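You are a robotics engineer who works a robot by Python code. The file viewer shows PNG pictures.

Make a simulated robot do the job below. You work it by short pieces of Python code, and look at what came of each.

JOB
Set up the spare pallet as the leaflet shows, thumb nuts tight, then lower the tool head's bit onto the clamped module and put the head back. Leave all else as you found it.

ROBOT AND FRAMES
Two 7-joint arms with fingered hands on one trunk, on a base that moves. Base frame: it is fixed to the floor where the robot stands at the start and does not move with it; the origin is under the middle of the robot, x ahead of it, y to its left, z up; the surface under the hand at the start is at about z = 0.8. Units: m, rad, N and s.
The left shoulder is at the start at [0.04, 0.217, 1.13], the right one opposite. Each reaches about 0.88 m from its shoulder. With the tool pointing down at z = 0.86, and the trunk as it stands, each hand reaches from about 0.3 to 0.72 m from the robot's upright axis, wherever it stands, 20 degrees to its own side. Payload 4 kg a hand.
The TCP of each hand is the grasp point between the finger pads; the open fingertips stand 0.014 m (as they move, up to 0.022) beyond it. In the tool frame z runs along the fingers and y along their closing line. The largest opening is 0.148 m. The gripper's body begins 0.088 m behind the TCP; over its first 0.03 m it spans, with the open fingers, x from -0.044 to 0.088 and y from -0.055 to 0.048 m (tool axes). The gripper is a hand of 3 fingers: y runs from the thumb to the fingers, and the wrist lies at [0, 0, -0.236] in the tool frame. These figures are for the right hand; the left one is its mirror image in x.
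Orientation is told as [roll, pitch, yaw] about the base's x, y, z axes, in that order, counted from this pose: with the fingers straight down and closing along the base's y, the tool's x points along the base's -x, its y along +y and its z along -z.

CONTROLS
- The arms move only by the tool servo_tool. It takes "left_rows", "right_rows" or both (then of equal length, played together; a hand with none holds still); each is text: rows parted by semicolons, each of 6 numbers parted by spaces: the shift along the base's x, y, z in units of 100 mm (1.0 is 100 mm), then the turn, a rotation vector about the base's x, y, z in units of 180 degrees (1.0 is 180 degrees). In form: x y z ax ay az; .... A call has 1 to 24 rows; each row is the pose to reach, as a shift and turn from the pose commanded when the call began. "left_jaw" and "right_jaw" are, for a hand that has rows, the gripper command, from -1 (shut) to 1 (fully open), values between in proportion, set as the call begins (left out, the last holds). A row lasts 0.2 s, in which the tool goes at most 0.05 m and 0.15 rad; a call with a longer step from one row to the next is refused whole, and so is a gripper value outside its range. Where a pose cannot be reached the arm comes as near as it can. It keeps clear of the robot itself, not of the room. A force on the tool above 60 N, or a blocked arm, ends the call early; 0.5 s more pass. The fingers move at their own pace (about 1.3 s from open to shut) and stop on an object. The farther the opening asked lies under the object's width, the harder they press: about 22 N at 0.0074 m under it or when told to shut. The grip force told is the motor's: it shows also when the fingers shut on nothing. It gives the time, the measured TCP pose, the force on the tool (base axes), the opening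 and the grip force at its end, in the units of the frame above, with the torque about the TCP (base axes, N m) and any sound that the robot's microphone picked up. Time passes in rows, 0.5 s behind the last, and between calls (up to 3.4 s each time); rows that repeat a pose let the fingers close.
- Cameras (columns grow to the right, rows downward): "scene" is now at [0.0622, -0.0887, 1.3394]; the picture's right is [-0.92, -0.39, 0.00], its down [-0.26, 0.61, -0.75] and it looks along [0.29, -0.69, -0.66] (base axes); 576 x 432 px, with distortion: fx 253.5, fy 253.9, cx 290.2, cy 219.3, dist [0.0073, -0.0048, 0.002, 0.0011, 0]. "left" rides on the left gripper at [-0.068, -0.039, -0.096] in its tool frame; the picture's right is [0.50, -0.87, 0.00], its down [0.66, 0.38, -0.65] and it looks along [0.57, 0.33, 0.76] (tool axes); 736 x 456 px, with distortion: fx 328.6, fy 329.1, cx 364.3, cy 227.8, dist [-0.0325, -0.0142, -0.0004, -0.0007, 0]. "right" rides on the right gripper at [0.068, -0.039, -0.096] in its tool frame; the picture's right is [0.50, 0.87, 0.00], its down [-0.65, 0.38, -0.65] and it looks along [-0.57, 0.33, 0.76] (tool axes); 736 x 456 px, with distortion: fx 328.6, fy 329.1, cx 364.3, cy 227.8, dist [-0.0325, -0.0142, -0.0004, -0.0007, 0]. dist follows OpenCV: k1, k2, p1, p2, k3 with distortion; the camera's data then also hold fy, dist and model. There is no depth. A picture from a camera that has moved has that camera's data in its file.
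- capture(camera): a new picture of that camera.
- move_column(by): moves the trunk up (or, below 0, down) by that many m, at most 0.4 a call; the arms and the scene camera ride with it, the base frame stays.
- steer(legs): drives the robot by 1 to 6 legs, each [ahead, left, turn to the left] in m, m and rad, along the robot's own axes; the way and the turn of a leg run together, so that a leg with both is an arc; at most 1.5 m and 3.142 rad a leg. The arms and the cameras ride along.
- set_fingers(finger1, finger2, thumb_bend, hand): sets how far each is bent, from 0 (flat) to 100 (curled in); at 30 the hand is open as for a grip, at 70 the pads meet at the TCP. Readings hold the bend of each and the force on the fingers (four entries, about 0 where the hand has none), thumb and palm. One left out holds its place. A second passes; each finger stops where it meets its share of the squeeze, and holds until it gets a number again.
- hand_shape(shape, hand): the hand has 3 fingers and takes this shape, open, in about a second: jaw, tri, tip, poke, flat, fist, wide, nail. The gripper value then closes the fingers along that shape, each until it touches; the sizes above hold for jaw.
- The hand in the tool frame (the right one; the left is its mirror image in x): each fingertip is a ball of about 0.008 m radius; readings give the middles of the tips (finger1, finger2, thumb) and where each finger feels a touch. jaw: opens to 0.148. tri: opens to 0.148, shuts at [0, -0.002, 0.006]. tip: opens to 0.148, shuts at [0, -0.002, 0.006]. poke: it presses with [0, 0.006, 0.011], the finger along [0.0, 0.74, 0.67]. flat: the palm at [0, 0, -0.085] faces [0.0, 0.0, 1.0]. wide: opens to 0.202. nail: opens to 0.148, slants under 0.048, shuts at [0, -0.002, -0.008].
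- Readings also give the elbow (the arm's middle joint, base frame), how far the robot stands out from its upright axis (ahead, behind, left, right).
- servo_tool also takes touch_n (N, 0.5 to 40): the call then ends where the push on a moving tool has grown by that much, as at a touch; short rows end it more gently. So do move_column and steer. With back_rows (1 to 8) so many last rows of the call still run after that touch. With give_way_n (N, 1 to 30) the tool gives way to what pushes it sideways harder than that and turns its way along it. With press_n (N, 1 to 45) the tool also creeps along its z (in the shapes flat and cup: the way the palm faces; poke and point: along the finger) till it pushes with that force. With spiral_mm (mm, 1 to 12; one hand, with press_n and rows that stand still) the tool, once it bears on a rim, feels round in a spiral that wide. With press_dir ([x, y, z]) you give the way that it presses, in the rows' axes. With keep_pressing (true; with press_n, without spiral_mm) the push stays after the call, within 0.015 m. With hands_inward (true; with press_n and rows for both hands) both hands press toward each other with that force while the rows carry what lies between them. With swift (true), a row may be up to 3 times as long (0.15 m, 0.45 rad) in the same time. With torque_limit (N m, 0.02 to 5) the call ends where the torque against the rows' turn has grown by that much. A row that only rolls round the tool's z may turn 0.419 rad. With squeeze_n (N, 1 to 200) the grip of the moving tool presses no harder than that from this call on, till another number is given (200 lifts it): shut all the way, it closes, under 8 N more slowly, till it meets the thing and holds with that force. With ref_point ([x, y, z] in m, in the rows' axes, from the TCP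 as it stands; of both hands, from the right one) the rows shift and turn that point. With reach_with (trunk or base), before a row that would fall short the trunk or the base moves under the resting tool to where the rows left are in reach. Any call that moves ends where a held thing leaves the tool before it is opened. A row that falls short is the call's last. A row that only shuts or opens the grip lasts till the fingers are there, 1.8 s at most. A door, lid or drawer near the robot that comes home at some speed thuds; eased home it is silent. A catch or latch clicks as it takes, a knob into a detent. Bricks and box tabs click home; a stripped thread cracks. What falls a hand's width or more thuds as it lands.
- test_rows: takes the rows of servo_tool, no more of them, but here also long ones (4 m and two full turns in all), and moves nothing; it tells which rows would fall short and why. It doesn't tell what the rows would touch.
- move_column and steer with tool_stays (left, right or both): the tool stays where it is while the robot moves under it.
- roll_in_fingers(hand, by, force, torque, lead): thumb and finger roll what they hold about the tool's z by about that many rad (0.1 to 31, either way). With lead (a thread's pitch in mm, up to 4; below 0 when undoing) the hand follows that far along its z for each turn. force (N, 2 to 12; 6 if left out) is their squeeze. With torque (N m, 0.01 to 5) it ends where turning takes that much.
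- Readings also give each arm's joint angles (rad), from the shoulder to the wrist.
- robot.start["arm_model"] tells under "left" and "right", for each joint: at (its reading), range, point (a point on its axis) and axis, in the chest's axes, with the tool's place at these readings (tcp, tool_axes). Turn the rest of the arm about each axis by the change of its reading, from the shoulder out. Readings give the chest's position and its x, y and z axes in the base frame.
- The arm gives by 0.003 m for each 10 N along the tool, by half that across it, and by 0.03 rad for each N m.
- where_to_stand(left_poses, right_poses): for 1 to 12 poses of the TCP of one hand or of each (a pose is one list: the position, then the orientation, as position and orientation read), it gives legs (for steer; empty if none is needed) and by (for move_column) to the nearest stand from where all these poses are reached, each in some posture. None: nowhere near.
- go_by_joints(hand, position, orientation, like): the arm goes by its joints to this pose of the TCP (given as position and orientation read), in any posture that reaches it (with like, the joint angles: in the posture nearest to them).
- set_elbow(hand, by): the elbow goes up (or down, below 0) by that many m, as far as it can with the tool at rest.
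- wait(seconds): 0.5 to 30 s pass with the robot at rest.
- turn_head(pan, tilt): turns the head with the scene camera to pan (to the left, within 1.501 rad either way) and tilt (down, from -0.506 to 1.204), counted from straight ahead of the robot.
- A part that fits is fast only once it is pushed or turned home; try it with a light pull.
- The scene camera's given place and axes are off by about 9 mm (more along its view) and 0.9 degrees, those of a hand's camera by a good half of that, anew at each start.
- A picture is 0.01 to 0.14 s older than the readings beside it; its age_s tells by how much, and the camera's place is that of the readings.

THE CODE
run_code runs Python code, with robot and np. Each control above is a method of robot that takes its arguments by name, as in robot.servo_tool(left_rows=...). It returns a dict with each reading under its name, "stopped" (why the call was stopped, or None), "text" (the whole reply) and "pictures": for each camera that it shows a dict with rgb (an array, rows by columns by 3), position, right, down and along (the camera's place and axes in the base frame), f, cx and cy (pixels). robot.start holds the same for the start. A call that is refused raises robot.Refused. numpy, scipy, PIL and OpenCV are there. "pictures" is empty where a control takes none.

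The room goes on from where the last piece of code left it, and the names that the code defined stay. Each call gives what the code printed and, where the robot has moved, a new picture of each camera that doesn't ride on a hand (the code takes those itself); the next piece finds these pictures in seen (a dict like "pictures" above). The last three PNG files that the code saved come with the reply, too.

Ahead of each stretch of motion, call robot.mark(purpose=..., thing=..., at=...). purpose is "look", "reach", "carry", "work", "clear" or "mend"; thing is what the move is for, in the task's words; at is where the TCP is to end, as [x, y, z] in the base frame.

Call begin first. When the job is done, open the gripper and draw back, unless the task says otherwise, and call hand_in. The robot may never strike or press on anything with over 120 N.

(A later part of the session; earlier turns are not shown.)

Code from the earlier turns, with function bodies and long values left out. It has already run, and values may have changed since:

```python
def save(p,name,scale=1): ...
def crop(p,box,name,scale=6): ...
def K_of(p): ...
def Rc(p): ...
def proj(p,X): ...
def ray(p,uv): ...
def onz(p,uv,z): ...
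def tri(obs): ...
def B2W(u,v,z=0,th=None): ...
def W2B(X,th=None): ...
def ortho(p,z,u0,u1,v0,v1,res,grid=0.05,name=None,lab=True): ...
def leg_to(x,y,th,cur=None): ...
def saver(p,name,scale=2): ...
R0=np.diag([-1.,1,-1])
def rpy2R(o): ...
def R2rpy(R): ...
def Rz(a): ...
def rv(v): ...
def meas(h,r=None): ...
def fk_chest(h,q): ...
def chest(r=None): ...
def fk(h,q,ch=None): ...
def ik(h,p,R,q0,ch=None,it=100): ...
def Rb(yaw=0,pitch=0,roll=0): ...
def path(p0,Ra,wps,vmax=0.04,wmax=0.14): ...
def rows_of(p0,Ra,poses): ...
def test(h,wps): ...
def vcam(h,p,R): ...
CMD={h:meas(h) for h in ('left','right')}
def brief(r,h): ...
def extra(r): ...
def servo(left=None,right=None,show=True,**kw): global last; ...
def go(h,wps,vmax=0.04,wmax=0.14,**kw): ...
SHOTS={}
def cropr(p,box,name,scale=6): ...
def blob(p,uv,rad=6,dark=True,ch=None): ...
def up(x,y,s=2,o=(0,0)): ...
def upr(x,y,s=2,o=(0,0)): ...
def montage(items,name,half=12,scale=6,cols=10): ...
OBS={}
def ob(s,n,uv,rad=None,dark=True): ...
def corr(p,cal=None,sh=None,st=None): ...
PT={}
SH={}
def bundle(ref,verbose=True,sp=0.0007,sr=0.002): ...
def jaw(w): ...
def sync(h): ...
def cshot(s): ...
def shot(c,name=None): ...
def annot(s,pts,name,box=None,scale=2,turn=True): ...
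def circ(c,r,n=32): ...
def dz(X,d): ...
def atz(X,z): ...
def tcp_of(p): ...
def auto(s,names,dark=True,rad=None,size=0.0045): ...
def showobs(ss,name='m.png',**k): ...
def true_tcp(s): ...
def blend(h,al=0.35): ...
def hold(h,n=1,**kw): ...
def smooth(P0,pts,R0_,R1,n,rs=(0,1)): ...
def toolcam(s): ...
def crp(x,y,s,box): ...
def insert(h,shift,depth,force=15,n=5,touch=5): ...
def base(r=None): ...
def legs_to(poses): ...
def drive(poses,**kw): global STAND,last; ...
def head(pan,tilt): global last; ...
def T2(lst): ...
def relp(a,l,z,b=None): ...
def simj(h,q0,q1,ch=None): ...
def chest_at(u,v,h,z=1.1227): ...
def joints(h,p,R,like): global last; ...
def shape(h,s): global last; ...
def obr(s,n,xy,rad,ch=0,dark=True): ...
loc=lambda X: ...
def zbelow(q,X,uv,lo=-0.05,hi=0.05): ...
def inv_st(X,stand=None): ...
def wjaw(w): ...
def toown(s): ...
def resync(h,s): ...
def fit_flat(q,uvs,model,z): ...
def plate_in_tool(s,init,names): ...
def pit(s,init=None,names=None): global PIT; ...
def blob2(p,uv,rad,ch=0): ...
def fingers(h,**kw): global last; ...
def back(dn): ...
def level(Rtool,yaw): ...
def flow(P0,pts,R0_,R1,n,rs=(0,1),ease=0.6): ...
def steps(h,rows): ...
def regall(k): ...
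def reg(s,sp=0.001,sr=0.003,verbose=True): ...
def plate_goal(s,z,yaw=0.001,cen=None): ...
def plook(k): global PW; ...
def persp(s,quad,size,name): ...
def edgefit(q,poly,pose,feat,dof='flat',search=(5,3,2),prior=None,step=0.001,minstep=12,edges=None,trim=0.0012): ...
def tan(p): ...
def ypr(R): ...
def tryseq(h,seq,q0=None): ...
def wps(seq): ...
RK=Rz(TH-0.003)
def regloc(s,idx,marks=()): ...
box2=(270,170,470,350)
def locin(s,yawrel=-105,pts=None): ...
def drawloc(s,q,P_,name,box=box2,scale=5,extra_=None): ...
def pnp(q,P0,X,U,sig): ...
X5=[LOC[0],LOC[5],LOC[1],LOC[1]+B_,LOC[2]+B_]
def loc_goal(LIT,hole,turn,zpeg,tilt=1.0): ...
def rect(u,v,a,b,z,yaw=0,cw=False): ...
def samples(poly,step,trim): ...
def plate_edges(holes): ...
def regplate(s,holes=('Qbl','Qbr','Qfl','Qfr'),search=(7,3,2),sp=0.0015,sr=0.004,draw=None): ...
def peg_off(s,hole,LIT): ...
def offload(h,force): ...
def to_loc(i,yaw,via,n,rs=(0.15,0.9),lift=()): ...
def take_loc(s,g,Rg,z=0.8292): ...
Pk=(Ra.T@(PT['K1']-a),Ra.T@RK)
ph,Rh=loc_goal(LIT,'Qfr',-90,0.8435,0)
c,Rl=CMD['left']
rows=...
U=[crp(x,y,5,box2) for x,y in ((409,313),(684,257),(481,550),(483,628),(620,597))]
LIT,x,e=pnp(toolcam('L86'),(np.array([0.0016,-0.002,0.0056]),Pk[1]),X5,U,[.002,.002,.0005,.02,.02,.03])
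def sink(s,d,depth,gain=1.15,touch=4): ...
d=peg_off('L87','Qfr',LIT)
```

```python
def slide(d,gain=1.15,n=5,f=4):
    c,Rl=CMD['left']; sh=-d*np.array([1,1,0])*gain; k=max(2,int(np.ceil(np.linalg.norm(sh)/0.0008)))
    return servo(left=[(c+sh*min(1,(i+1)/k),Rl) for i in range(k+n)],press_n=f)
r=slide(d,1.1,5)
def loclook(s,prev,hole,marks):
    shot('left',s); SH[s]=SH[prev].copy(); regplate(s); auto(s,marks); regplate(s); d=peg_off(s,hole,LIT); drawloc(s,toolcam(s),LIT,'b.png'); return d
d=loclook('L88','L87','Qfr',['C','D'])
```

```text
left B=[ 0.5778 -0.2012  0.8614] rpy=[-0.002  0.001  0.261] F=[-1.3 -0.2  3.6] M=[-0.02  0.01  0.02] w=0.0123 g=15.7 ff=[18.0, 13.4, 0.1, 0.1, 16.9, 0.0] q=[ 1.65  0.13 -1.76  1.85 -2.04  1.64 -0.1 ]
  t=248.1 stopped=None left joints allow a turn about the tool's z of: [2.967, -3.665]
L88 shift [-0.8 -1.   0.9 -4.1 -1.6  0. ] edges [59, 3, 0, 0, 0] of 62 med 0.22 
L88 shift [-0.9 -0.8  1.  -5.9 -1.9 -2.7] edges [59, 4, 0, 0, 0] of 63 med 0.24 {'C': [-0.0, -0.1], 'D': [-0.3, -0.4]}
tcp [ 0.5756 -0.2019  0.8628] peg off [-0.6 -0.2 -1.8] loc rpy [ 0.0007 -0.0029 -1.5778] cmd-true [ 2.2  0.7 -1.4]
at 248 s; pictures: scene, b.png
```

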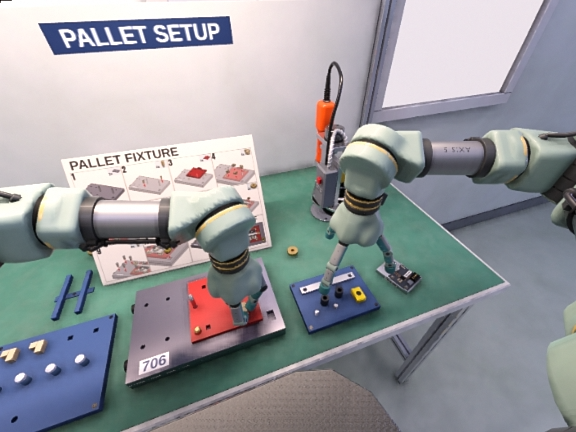

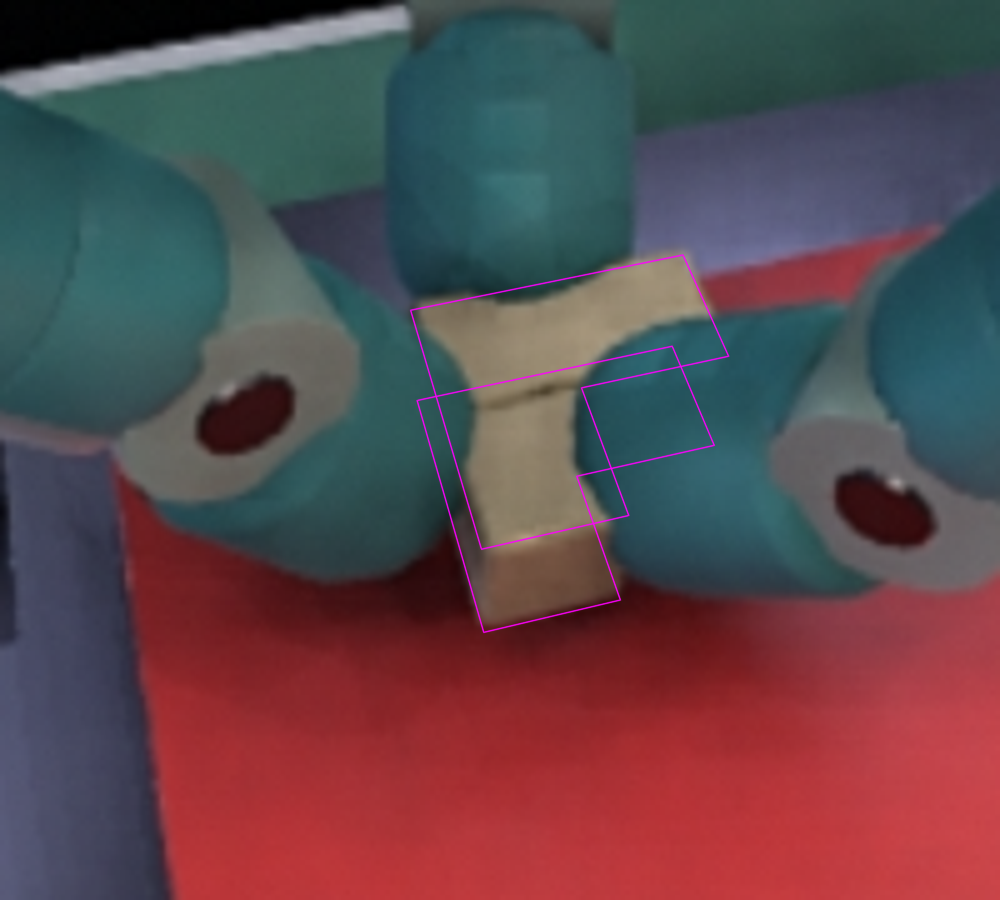

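```python
r=slide(B2W(-0.0011,-0.0002,0),1.0,5)
d=loclook('L89','L88','Qfr',['C','D'])
```

```text
left B=[ 0.5782 -0.2001  0.8615] rpy=[-0.002  0.002  0.261] F=[-2.2  0.   3.3] M=[-0.02  0.    0.02] w=0.0116 g=15.6 ff=[18.0, 12.6, 0.0, 0.0, 16.5, 0.0] q=[ 1.65  0.13 -1.76  1.84 -2.04  1.64 -0.11]
  t=250.2 stopped=None left joints allow a turn about the tool's z of: [2.967, -3.665]
L89 shift [-0.5 -0.4  0.3 -3.7 -1.1  0.7] edges [59, 6, 0, 0, 0] of 65 med 0.19 
L89 shift [-0.6 -0.2  0.3 -5.5 -2.3 -2.5] edges [60, 6, 0, 0, 0] of 66 med 0.16 {'C': [-0.2, -0.2], 'D': [-0.1, -0.4]}
tcp [ 0.5771 -0.2018  0.8629] peg off [ 0.9 -0.1 -1.7] loc rpy [-0.0002 -0.0027 -1.5769] cmd-true [ 1.1  1.7 -1.4]
at 250 s; pictures: scene, b.png
```

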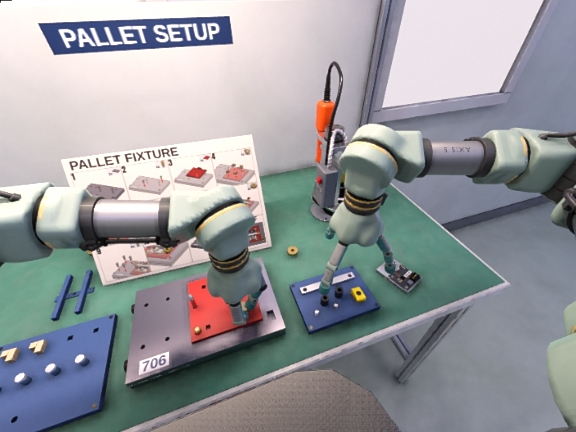

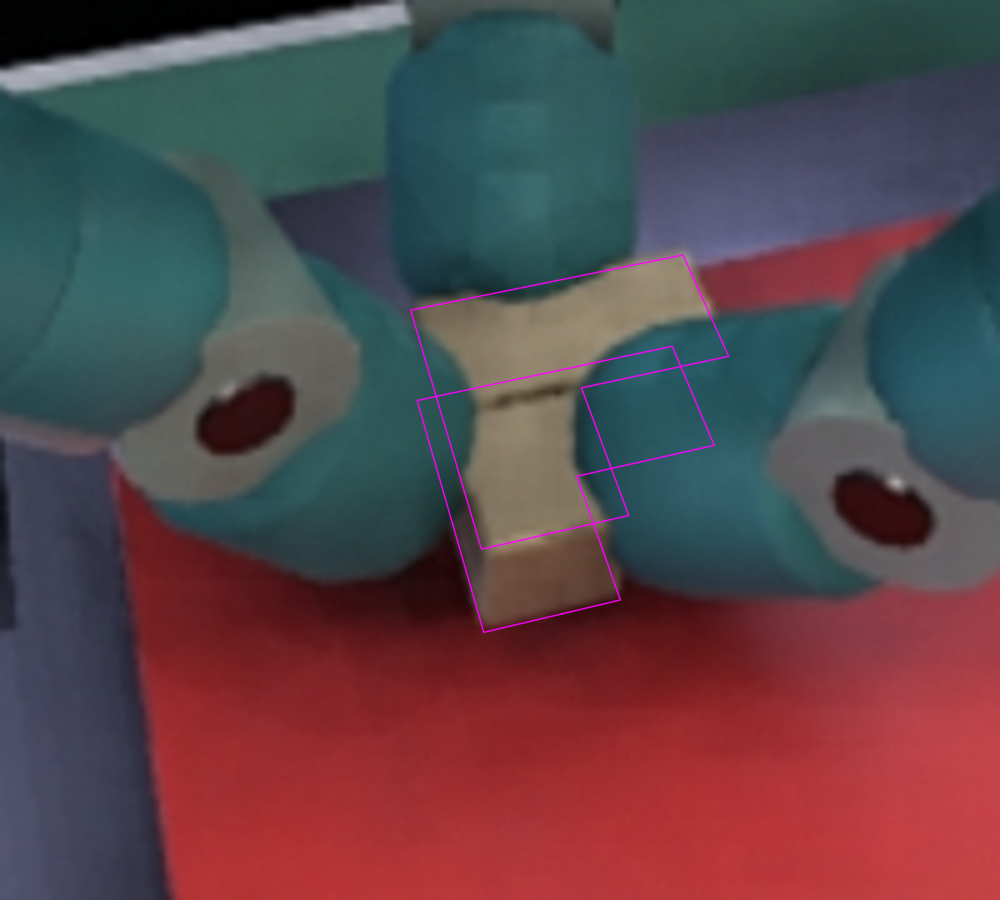

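```python
ims=[]
for i in range(6): ims.append(shot('right','R89')['rgb'].astype(float))
SHOTS['R89']['rgb']=np.mean(ims,0).astype(np.uint8)
cropr(SHOTS['R89'],(465,100,535,150),'a.png',16)
for k in [k for k in OBS if k[0]=='R71']: OBS.pop(k)
SH.pop('R71'); regplate('R71',draw='c.png')
SH['R89']=SH['R71'].copy(); regplate('R89')
a,Ra=true_tcp('L89'); Pw=(a+Ra@LIT[0],Ra@LIT[1])
pegsq=np.array([[4,-4,0],[4,4,0],[-4,4,0],[-4,-4,0],[4,-4,0]])*1e-3
drawloc('R89',cshot('R89'),Pw,'b.png',box=(465,100,535,150),scale=16,extra_=dict(h=np.vstack([rect(*W2B(PT['Qfr'])[:2],0.0044,0.0044,0.838)]*2)[:5]))
```

```text
R71 shift [-0.5  0.2  0.4 -2.6  1.6  1.7] edges [110, 0, 8, 16, 16] of 151 med 0.15 
R89 shift [-0.3  1.3  0.6 -1.7  1.5  1.5] edges [76, 0, 2, 0, 0] of 81 med 0.17
at 250 s; pictures: a.png, c.png, b.png
```

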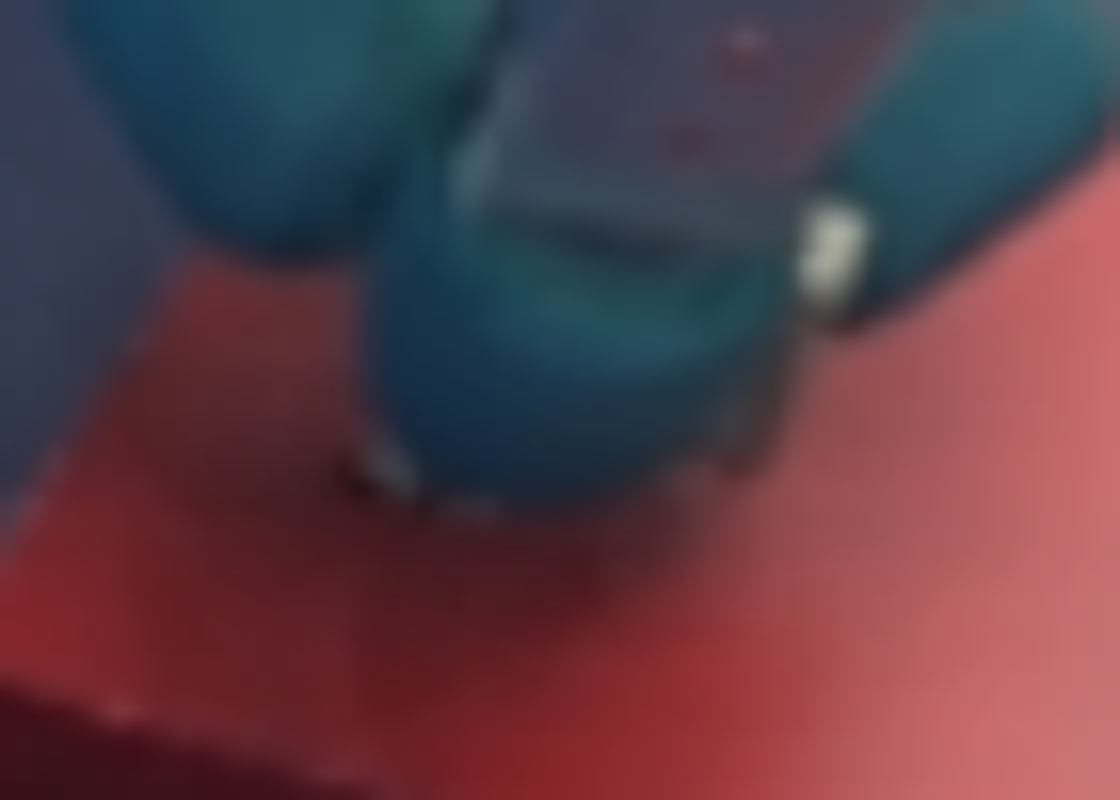

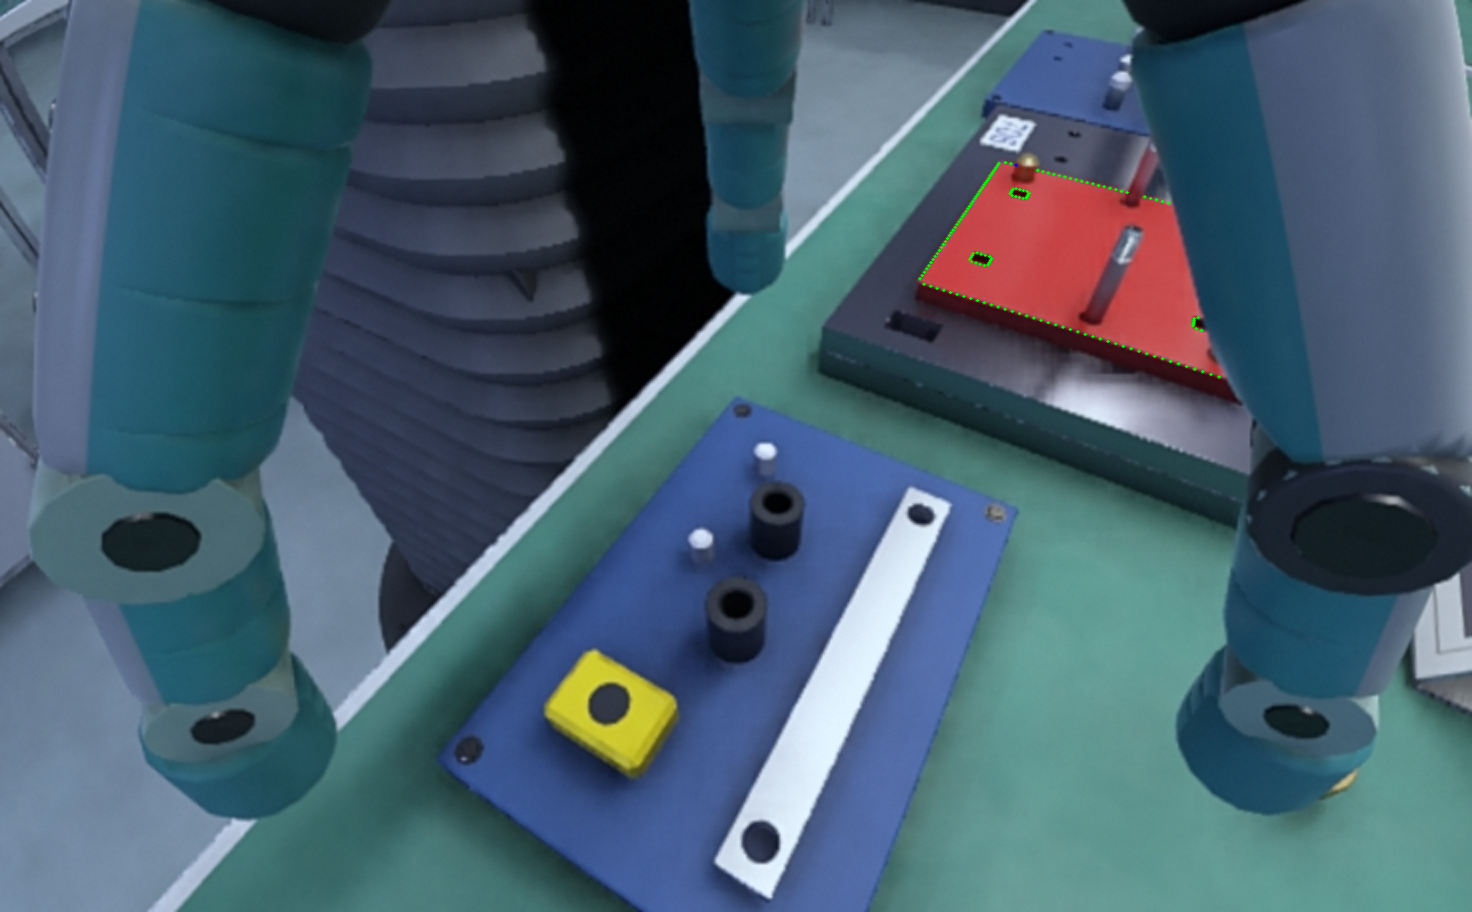

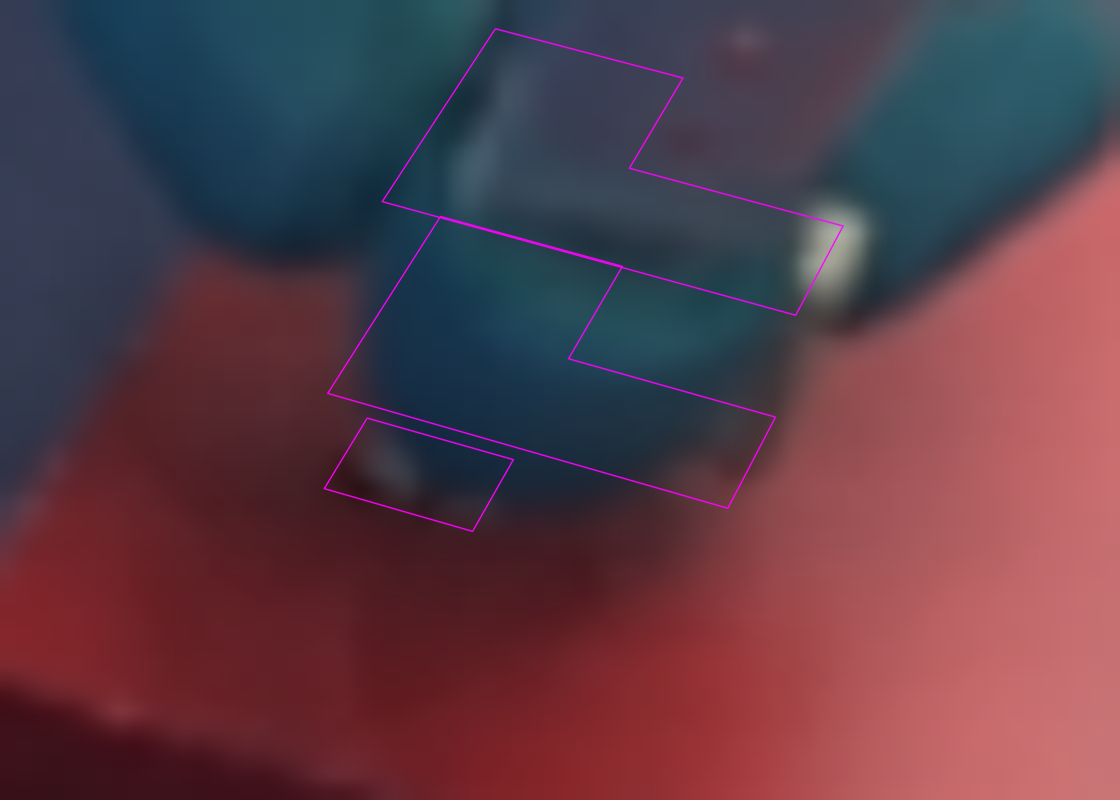

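```python
c,Rl=CMD['left']
offs=[(-0.4,-0.5),(-0.9,-0.9),(-1.4,-1.1),(-1.9,-1.1),(-2.3,-1.1),(-2.3,-1.1),(-2.3,-1.1),(-2.3,-1.1),(-2.3,-1.1)]
r=servo(left=[(c+B2W(a*1e-3,b*1e-3,0),Rl) for a,b in offs],press_n=4)
d=loclook('L90','L89','Qfr',['C','D'])
shot('right','R90'); cropr(SHOTS['R90'],(465,100,535,150),'a.png',16)
```

```text
left B=[ 0.5769 -0.2018  0.862 ] rpy=[-0.002 -0.001  0.262] F=[0.6 0.6 2.9] M=[-0.   -0.04 -0.05] w=0.0118 g=16.3 ff=[19.0, 11.4, 0.0, 0.0, 16.2, 0.0] q=[ 1.65  0.13 -1.76  1.85 -2.04  1.64 -0.1 ]
  t=252.6 stopped=None left joints allow a turn about the tool's z of: [2.967, -3.665]
L90 shift [-1.   0.3  0.2 -3.7 -1.5 -0.6] edges [59, 4, 0, 0, 0] of 63 med 0.24 
L90 shift [-1.1  0.4  0.3 -5.2 -2.5 -3. ] edges [59, 4, 0, 0, 0] of 63 med 0.22 {'C': [-0.2, -0.1], 'D': [-0.0, -0.4]}
tcp [ 0.5759 -0.2023  0.863 ] peg off [-0.3 -0.6 -1.6] loc rpy [ 0.0027 -0.0019 -1.5759] cmd-true [ 1.   0.5 -1. ]
at 253 s; pictures: scene, b.png, a.png
```

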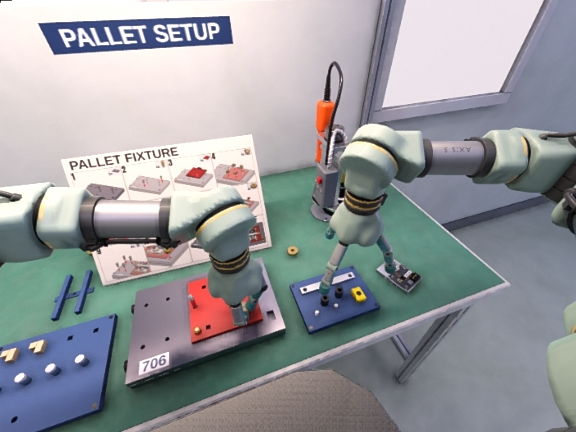

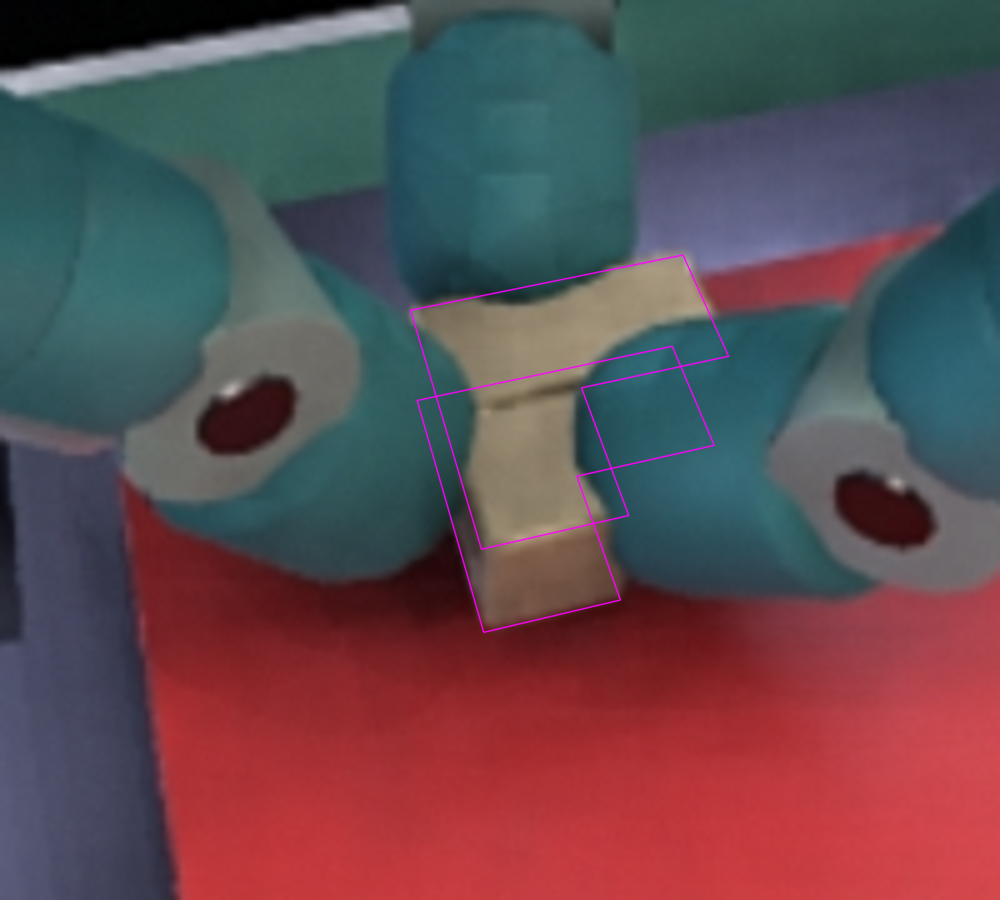

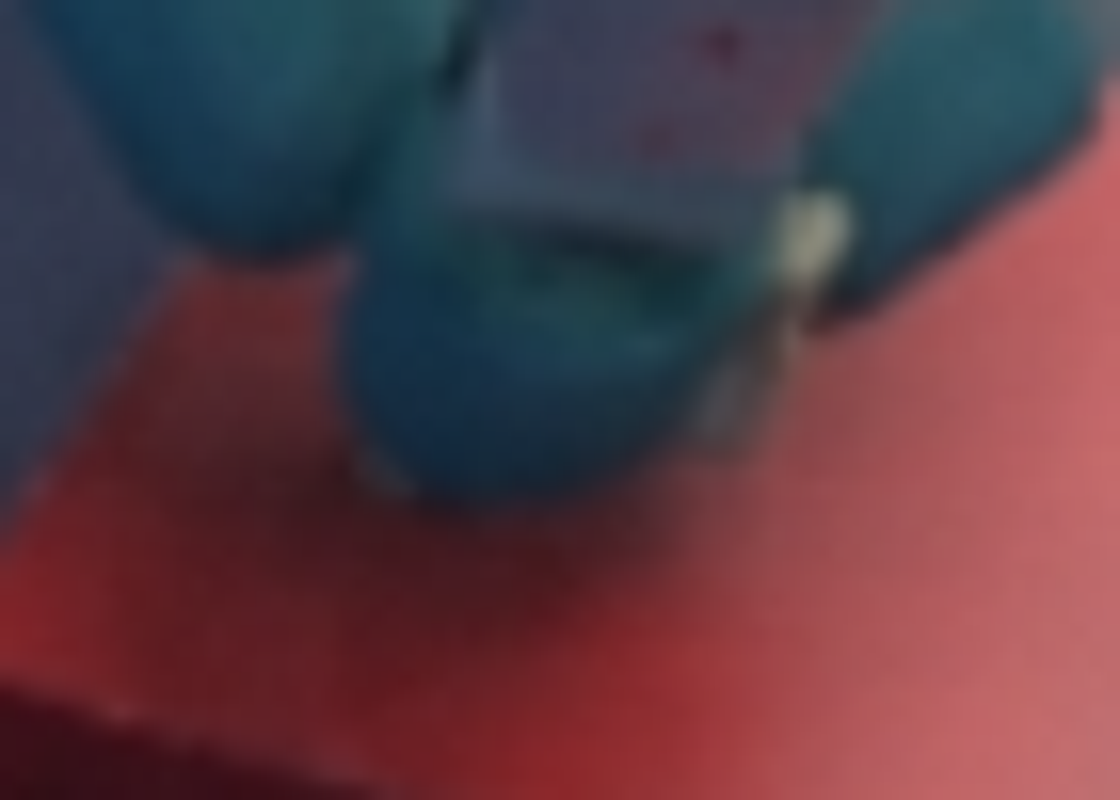

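```python
r=hold('left',3,press_n=7,spiral_mm=2.5)
d=loclook('L91','L90','Qfr',['C','D'])
shot('right','R91'); cropr(SHOTS['R91'],(465,100,535,150),'a.png',16)
```

```text
left B=[ 0.5766 -0.201   0.853 ] rpy=[0.008 0.008 0.265] F=[-1.2 -0.4  2.8] M=[0.02 0.01 0.01] w=0.0118 g=16.4 ff=[19.7, 12.4, 0.0, 0.0, 16.7, 0.0] q=[ 1.64  0.13 -1.78  1.83 -2.04  1.64 -0.11]
  t=256.1 stopped=stopped in row 3 (left hand): it sank and bears again, or is held from two sides; the commanded pose is now the measured one left joints allow a turn about the tool's z of: [2.967, -3.665] | the left tool went since the first touch: [0.0001, 0.001, -0.0087] | stopped in row 3 (left hand): it sank and bears again, or is held from two sides; the commanded pose is now the measured one
L91 shift [ 0.2 -0.7  0.6 -3.7 -1.9 -0.4] edges [61, 5, 0, 0, 0] of 66 med 0.20 
L91 shift [ 0.1 -0.6  0.6 -5.4 -2.5 -2.8] edges [61, 5, 0, 0, 0] of 66 med 0.18 {'C': [0.0, -0.0], 'D': [-0.3, -0.6]}
tcp [ 0.5754 -0.2012  0.8541] peg off [ -1.2   0.7 -10.5] loc rpy [-0.0127  0.0039 -1.577 ] cmd-true [ 1.3  0.2 -1.1]
at 256 s; pictures: scene, b.png, a.png
```

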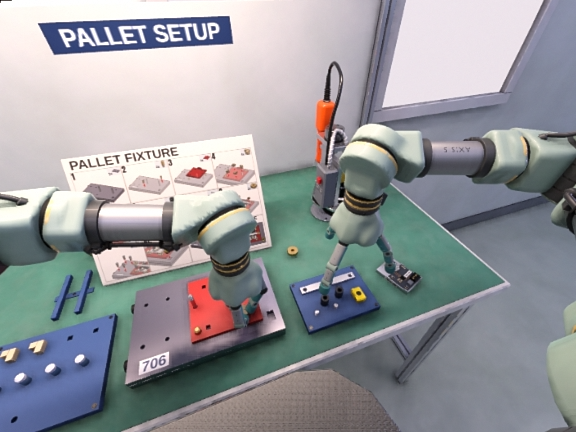

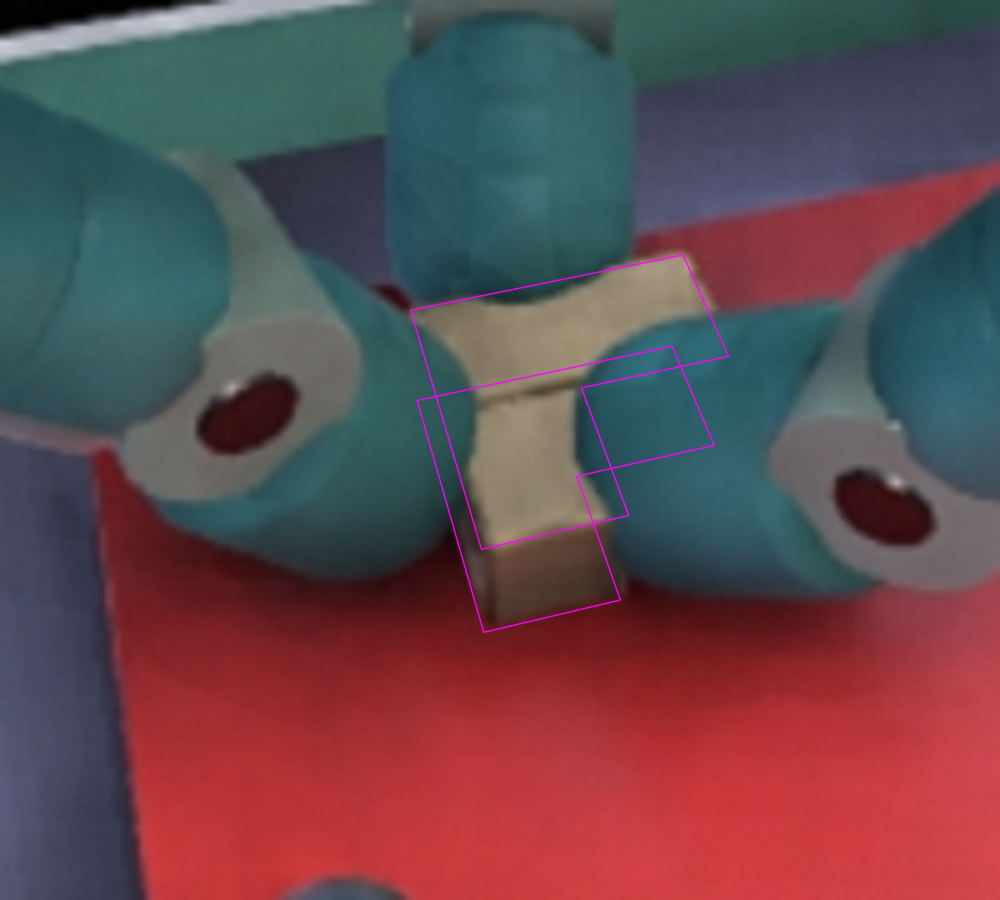

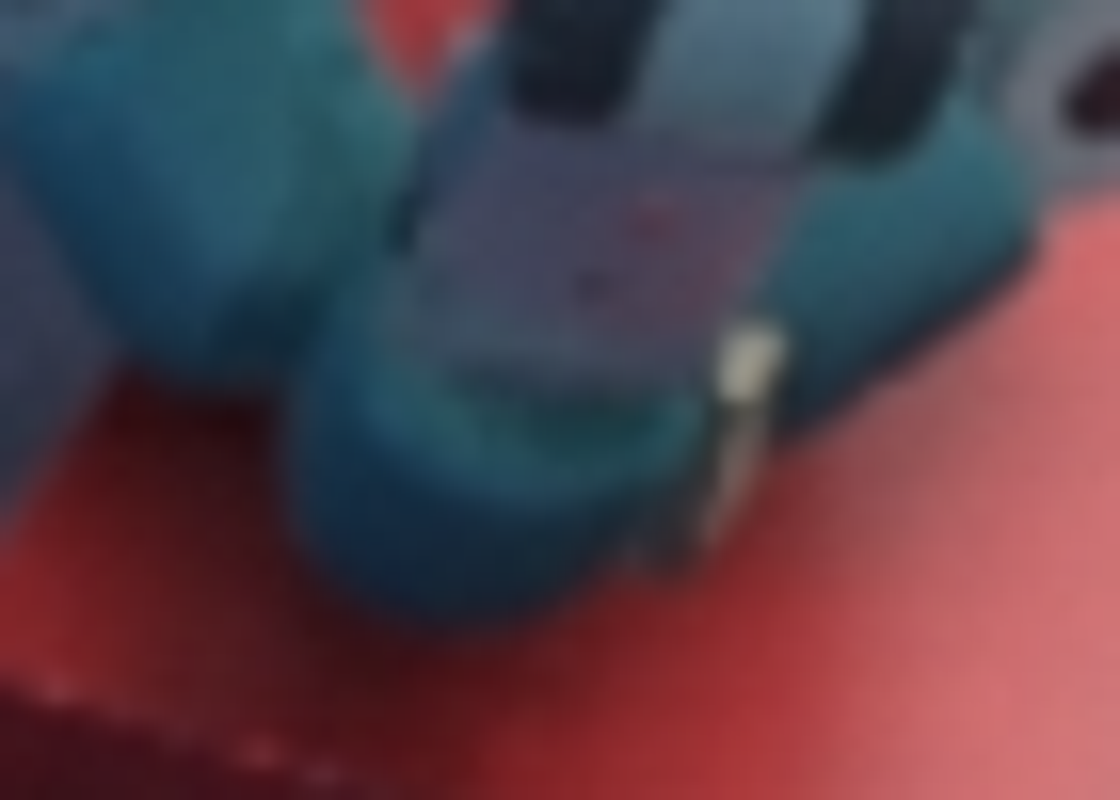

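```python
def release(w=0.026,up=0.0005,n=2):
    c,Rl=CMD['left']; robot.mark(purpose='clear',thing='corner locator',at=list(map(float,dz(c,0.02))))
    return servo(left=[(dz(c,up),Rl)]*n,left_jaw=jaw(w),show=False)
resync('left','L91'); r=release(0.028); c=CMD['left'][0]
r,g,Rg=to_loc(2,-15,[B2W(0.578,-0.185,0.897),B2W(0.59,-0.10,0.903),B2W(0.65,0.13,0.89)],12,lift=[dz(c,0.008),dz(c,0.024)])
for cam,n in (('right','R92'),('left','L92'),('scene','S92')): shot(cam,n)
regloc('L92',[2,3]); print(W2B(g))
saver(SHOTS['L92'],'a.png',1.6); cropr(SHOTS['R92'],(440,60,620,200),'b.png',6)
```

```text
(np.float64(0.043405427798413596), np.float64(0.06432911438782175))
left B=[0.6609 0.1867 0.8435] rpy=[ 0.005 -0.002 -0.265] F=[ 0.1 -0.4  0.3] M=[ 0.   -0.01 -0.01] w=0.0284 g=0.1 ff=[0.0, 0.0, 0.0, 0.0, 0.1, 0.0] q=[ 1.78  0.97 -2.04  1.74 -1.94  1.5  -1.54]
  t=261.6 stopped=None left joints allow a turn about the tool's z of: [1.396, -4.712]
 K 2 [-0.0004 -0.0001  0.    ] 0.0031 {'n': 70, 'of': 80, 'dil': np.float64(-0.22), 'med': 0.28}
 K 3 [-0.0003 -0.      0.    ] -0.0086 {'n': 74, 'of': 80, 'dil': np.float64(0.01), 'med': 0.2}
L92 shift [ 0.3  0.1 -0.2 -0.1  0.1  0.3] res {'K2_0': [0.1, -0.0], 'K2_1': [-0.2, -0.2], 'K2_5': [-0.1, 0.2], 'K3_0': [-0.1, -0.0], 'K3_1': [0.1, 0.1], 'K3_5': [0.2, -0.1]} tcp [0.6608 0.1865 0.8426]
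[0.66   0.1882 0.825 ]
at 262 s; pictures: scene, a.png, b.png
```

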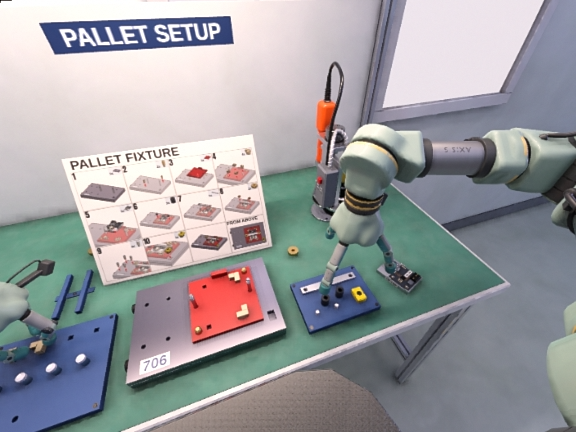

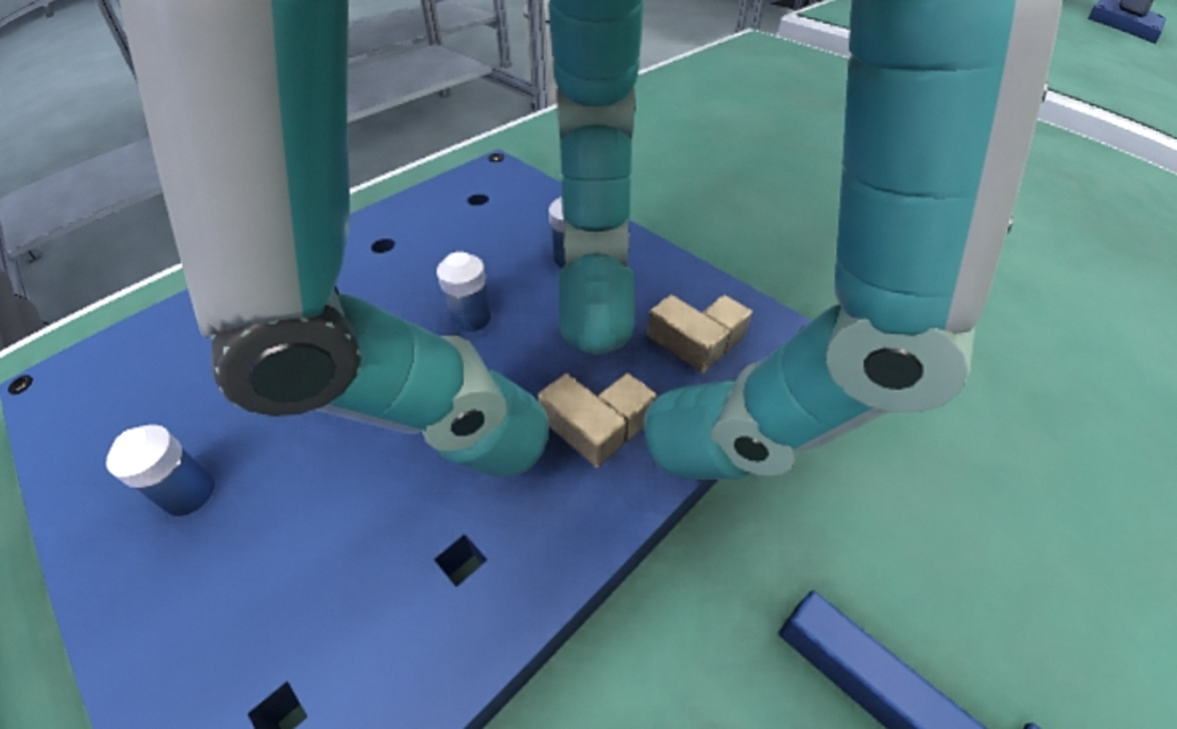

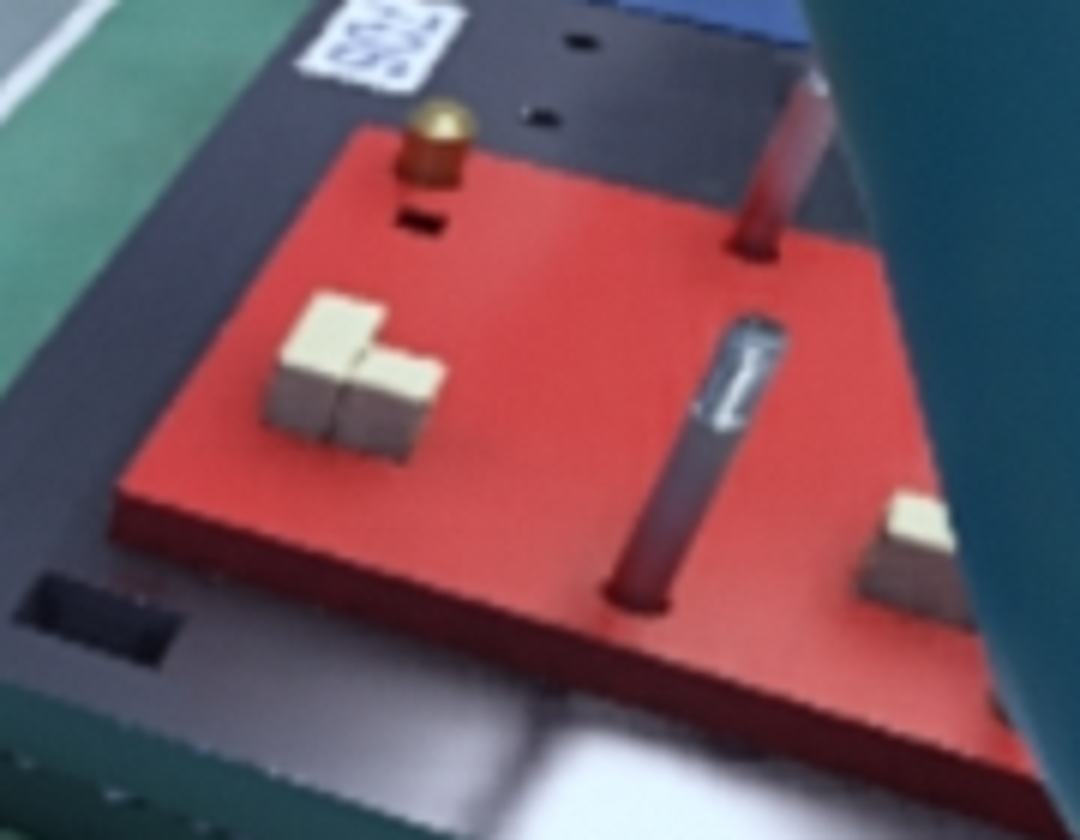

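```python
for i in range(4): PT['T%d'%i]=atz(PT['K%d'%i],0.813)+B2W(-0.0006,0.0003,0)
r=take_loc('L92',g,Rg,0.8288)
shot('left','L93'); regloc('L93',[3]); auto('L93',['h1']); OBS[('L93','T1')]=blob(SHOTS['L93'],proj(cshot('L93'),PT['T1'])[0],20); OBS.pop(('L93','T1')); reg('L93')
a,Ra=true_tcp('L93'); Pk=(Ra.T@(PT['K2']-a),Ra.T@RK); print(Pk[0]); drawloc('L93',toolcam('L93'),Pk,'b.png')
```

```text
left B=[0.66   0.189  0.8302] rpy=[ 0.003 -0.002 -0.265] F=[ 1.3 -2.4  0.7] M=[-0.02  0.02  0.  ] w=0.0117 g=11.3 ff=[9.4, 9.1, 0.1, 0.0, 11.0, 0.0] q=[ 1.75  0.97 -2.04  1.73 -1.95  1.47 -1.53]
  t=264.3 stopped=None left joints allow a turn about the tool's z of: [1.396, -4.712]
[[-0.0118, 0.0065, 0.0053], [0.0105, 0.0062, 0.0048], [-0.0009, -0.0134, 0.0056]] [[-0.0068, 0.0049, 0.0052], [0.0064, 0.0048, 0.0049], [0.0008, -0.0076, 0.0058]]
 K 3 [-0.0004  0.003   0.    ] -0.0111 {'n': 71, 'of': 80, 'dil': np.float64(-0.12), 'med': 0.24}
L93 shift [-0.9 -2.  -0.8 -0.1 -0.2  0.7] res {'K3_0': [-0.2, -0.2], 'K3_1': [-0.1, 0.2], 'K3_5': [0.4, -0.1]} tcp [0.66   0.1884 0.8299]
L93 shift [-1.  -1.2 -1.4  0.1 -0.4 -1.1] res {'K3_0': [-0.1, -0.3], 'K3_1': [-0.2, 0.3], 'K3_5': [0.7, -0.1], 'h1': [-0.2, 0.1]} tcp [0.6596 0.189  0.8293]
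[-0.0031 -0.0022  0.0043]
at 264 s; pictures: scene, b.png
```

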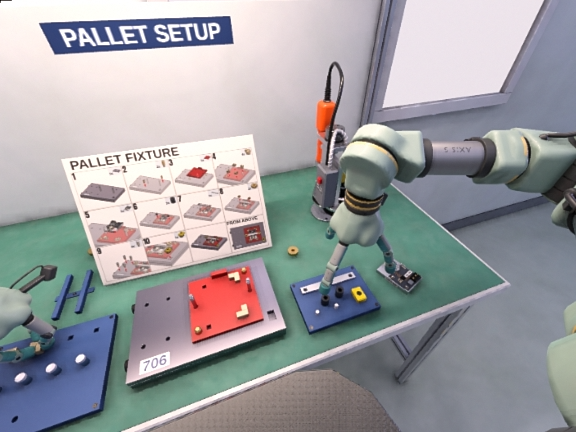

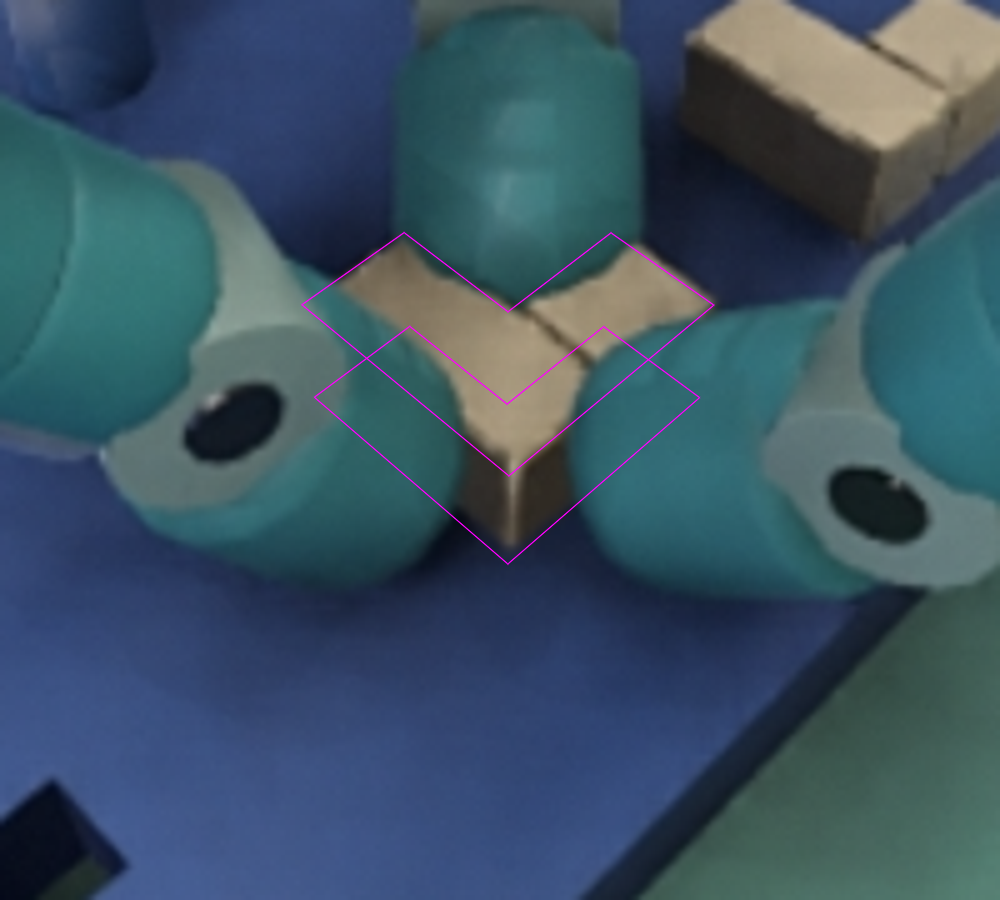

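```python
LIT=(np.array([-0.0023,-0.0017,0.0043]),Pk[1]); PEG=np.array([-0.0005,0.0004,-0.019])
ph,Rh=loc_goal(LIT,'Qbl',90,0.8435,0); print(W2B(ph),ypr(Rh@R0))
robot.mark(purpose='carry',thing='corner locator',at=list(map(float,dz(ph,-0.014))))
resync('left','L93'); c,Rl=CMD['left']
rows=[(dz(c,z),Rl) for z in (0.004,0.011,0.022)]
rows+=flow(rows[-1][0],[B2W(0.661,0.17,0.88),B2W(0.668,0.0,0.90),B2W(0.671,-0.09,0.902),atz(ph,0.893)+B2W(0,0.006),ph],Rl,Rh,15,rs=(0.05,0.88),ease=0.5)
print(steps('left',rows))
r=servo(left=rows)
for cam,n in (('right','R94'),('left','L94'),('scene','S94')): shot(cam,n)
regplate('L94',draw='a.png'); drawloc('L94',toolcam('L94'),LIT,'b.png')
```

```text
[ 0.6709 -0.1293  0.8668] [0.    0.    1.307]
(np.float64(0.032410526505217585), np.float64(0.14171526976274806))
left B=[ 0.6717 -0.1295  0.8689] rpy=[-0.006  0.     1.306] F=[-0.   0.1 -0.8] M=[-0.02  0.   -0.02] w=0.0128 g=10.7 ff=[10.4, 11.3, 0.0, 0.1, 8.9, 0.1] q=[ 1.64  0.3  -1.74  1.64 -2.04  1.7   0.55]
  t=269.1 stopped=None left joints allow a turn about the tool's z of: [3.491, -2.967]
L94 shift [ 0.1  0.3 -0.8 -2.   0.   1.1] edges [81, 8, 0, 10, 0] of 99 med 0.13
at 269 s; pictures: scene, a.png, b.png
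```

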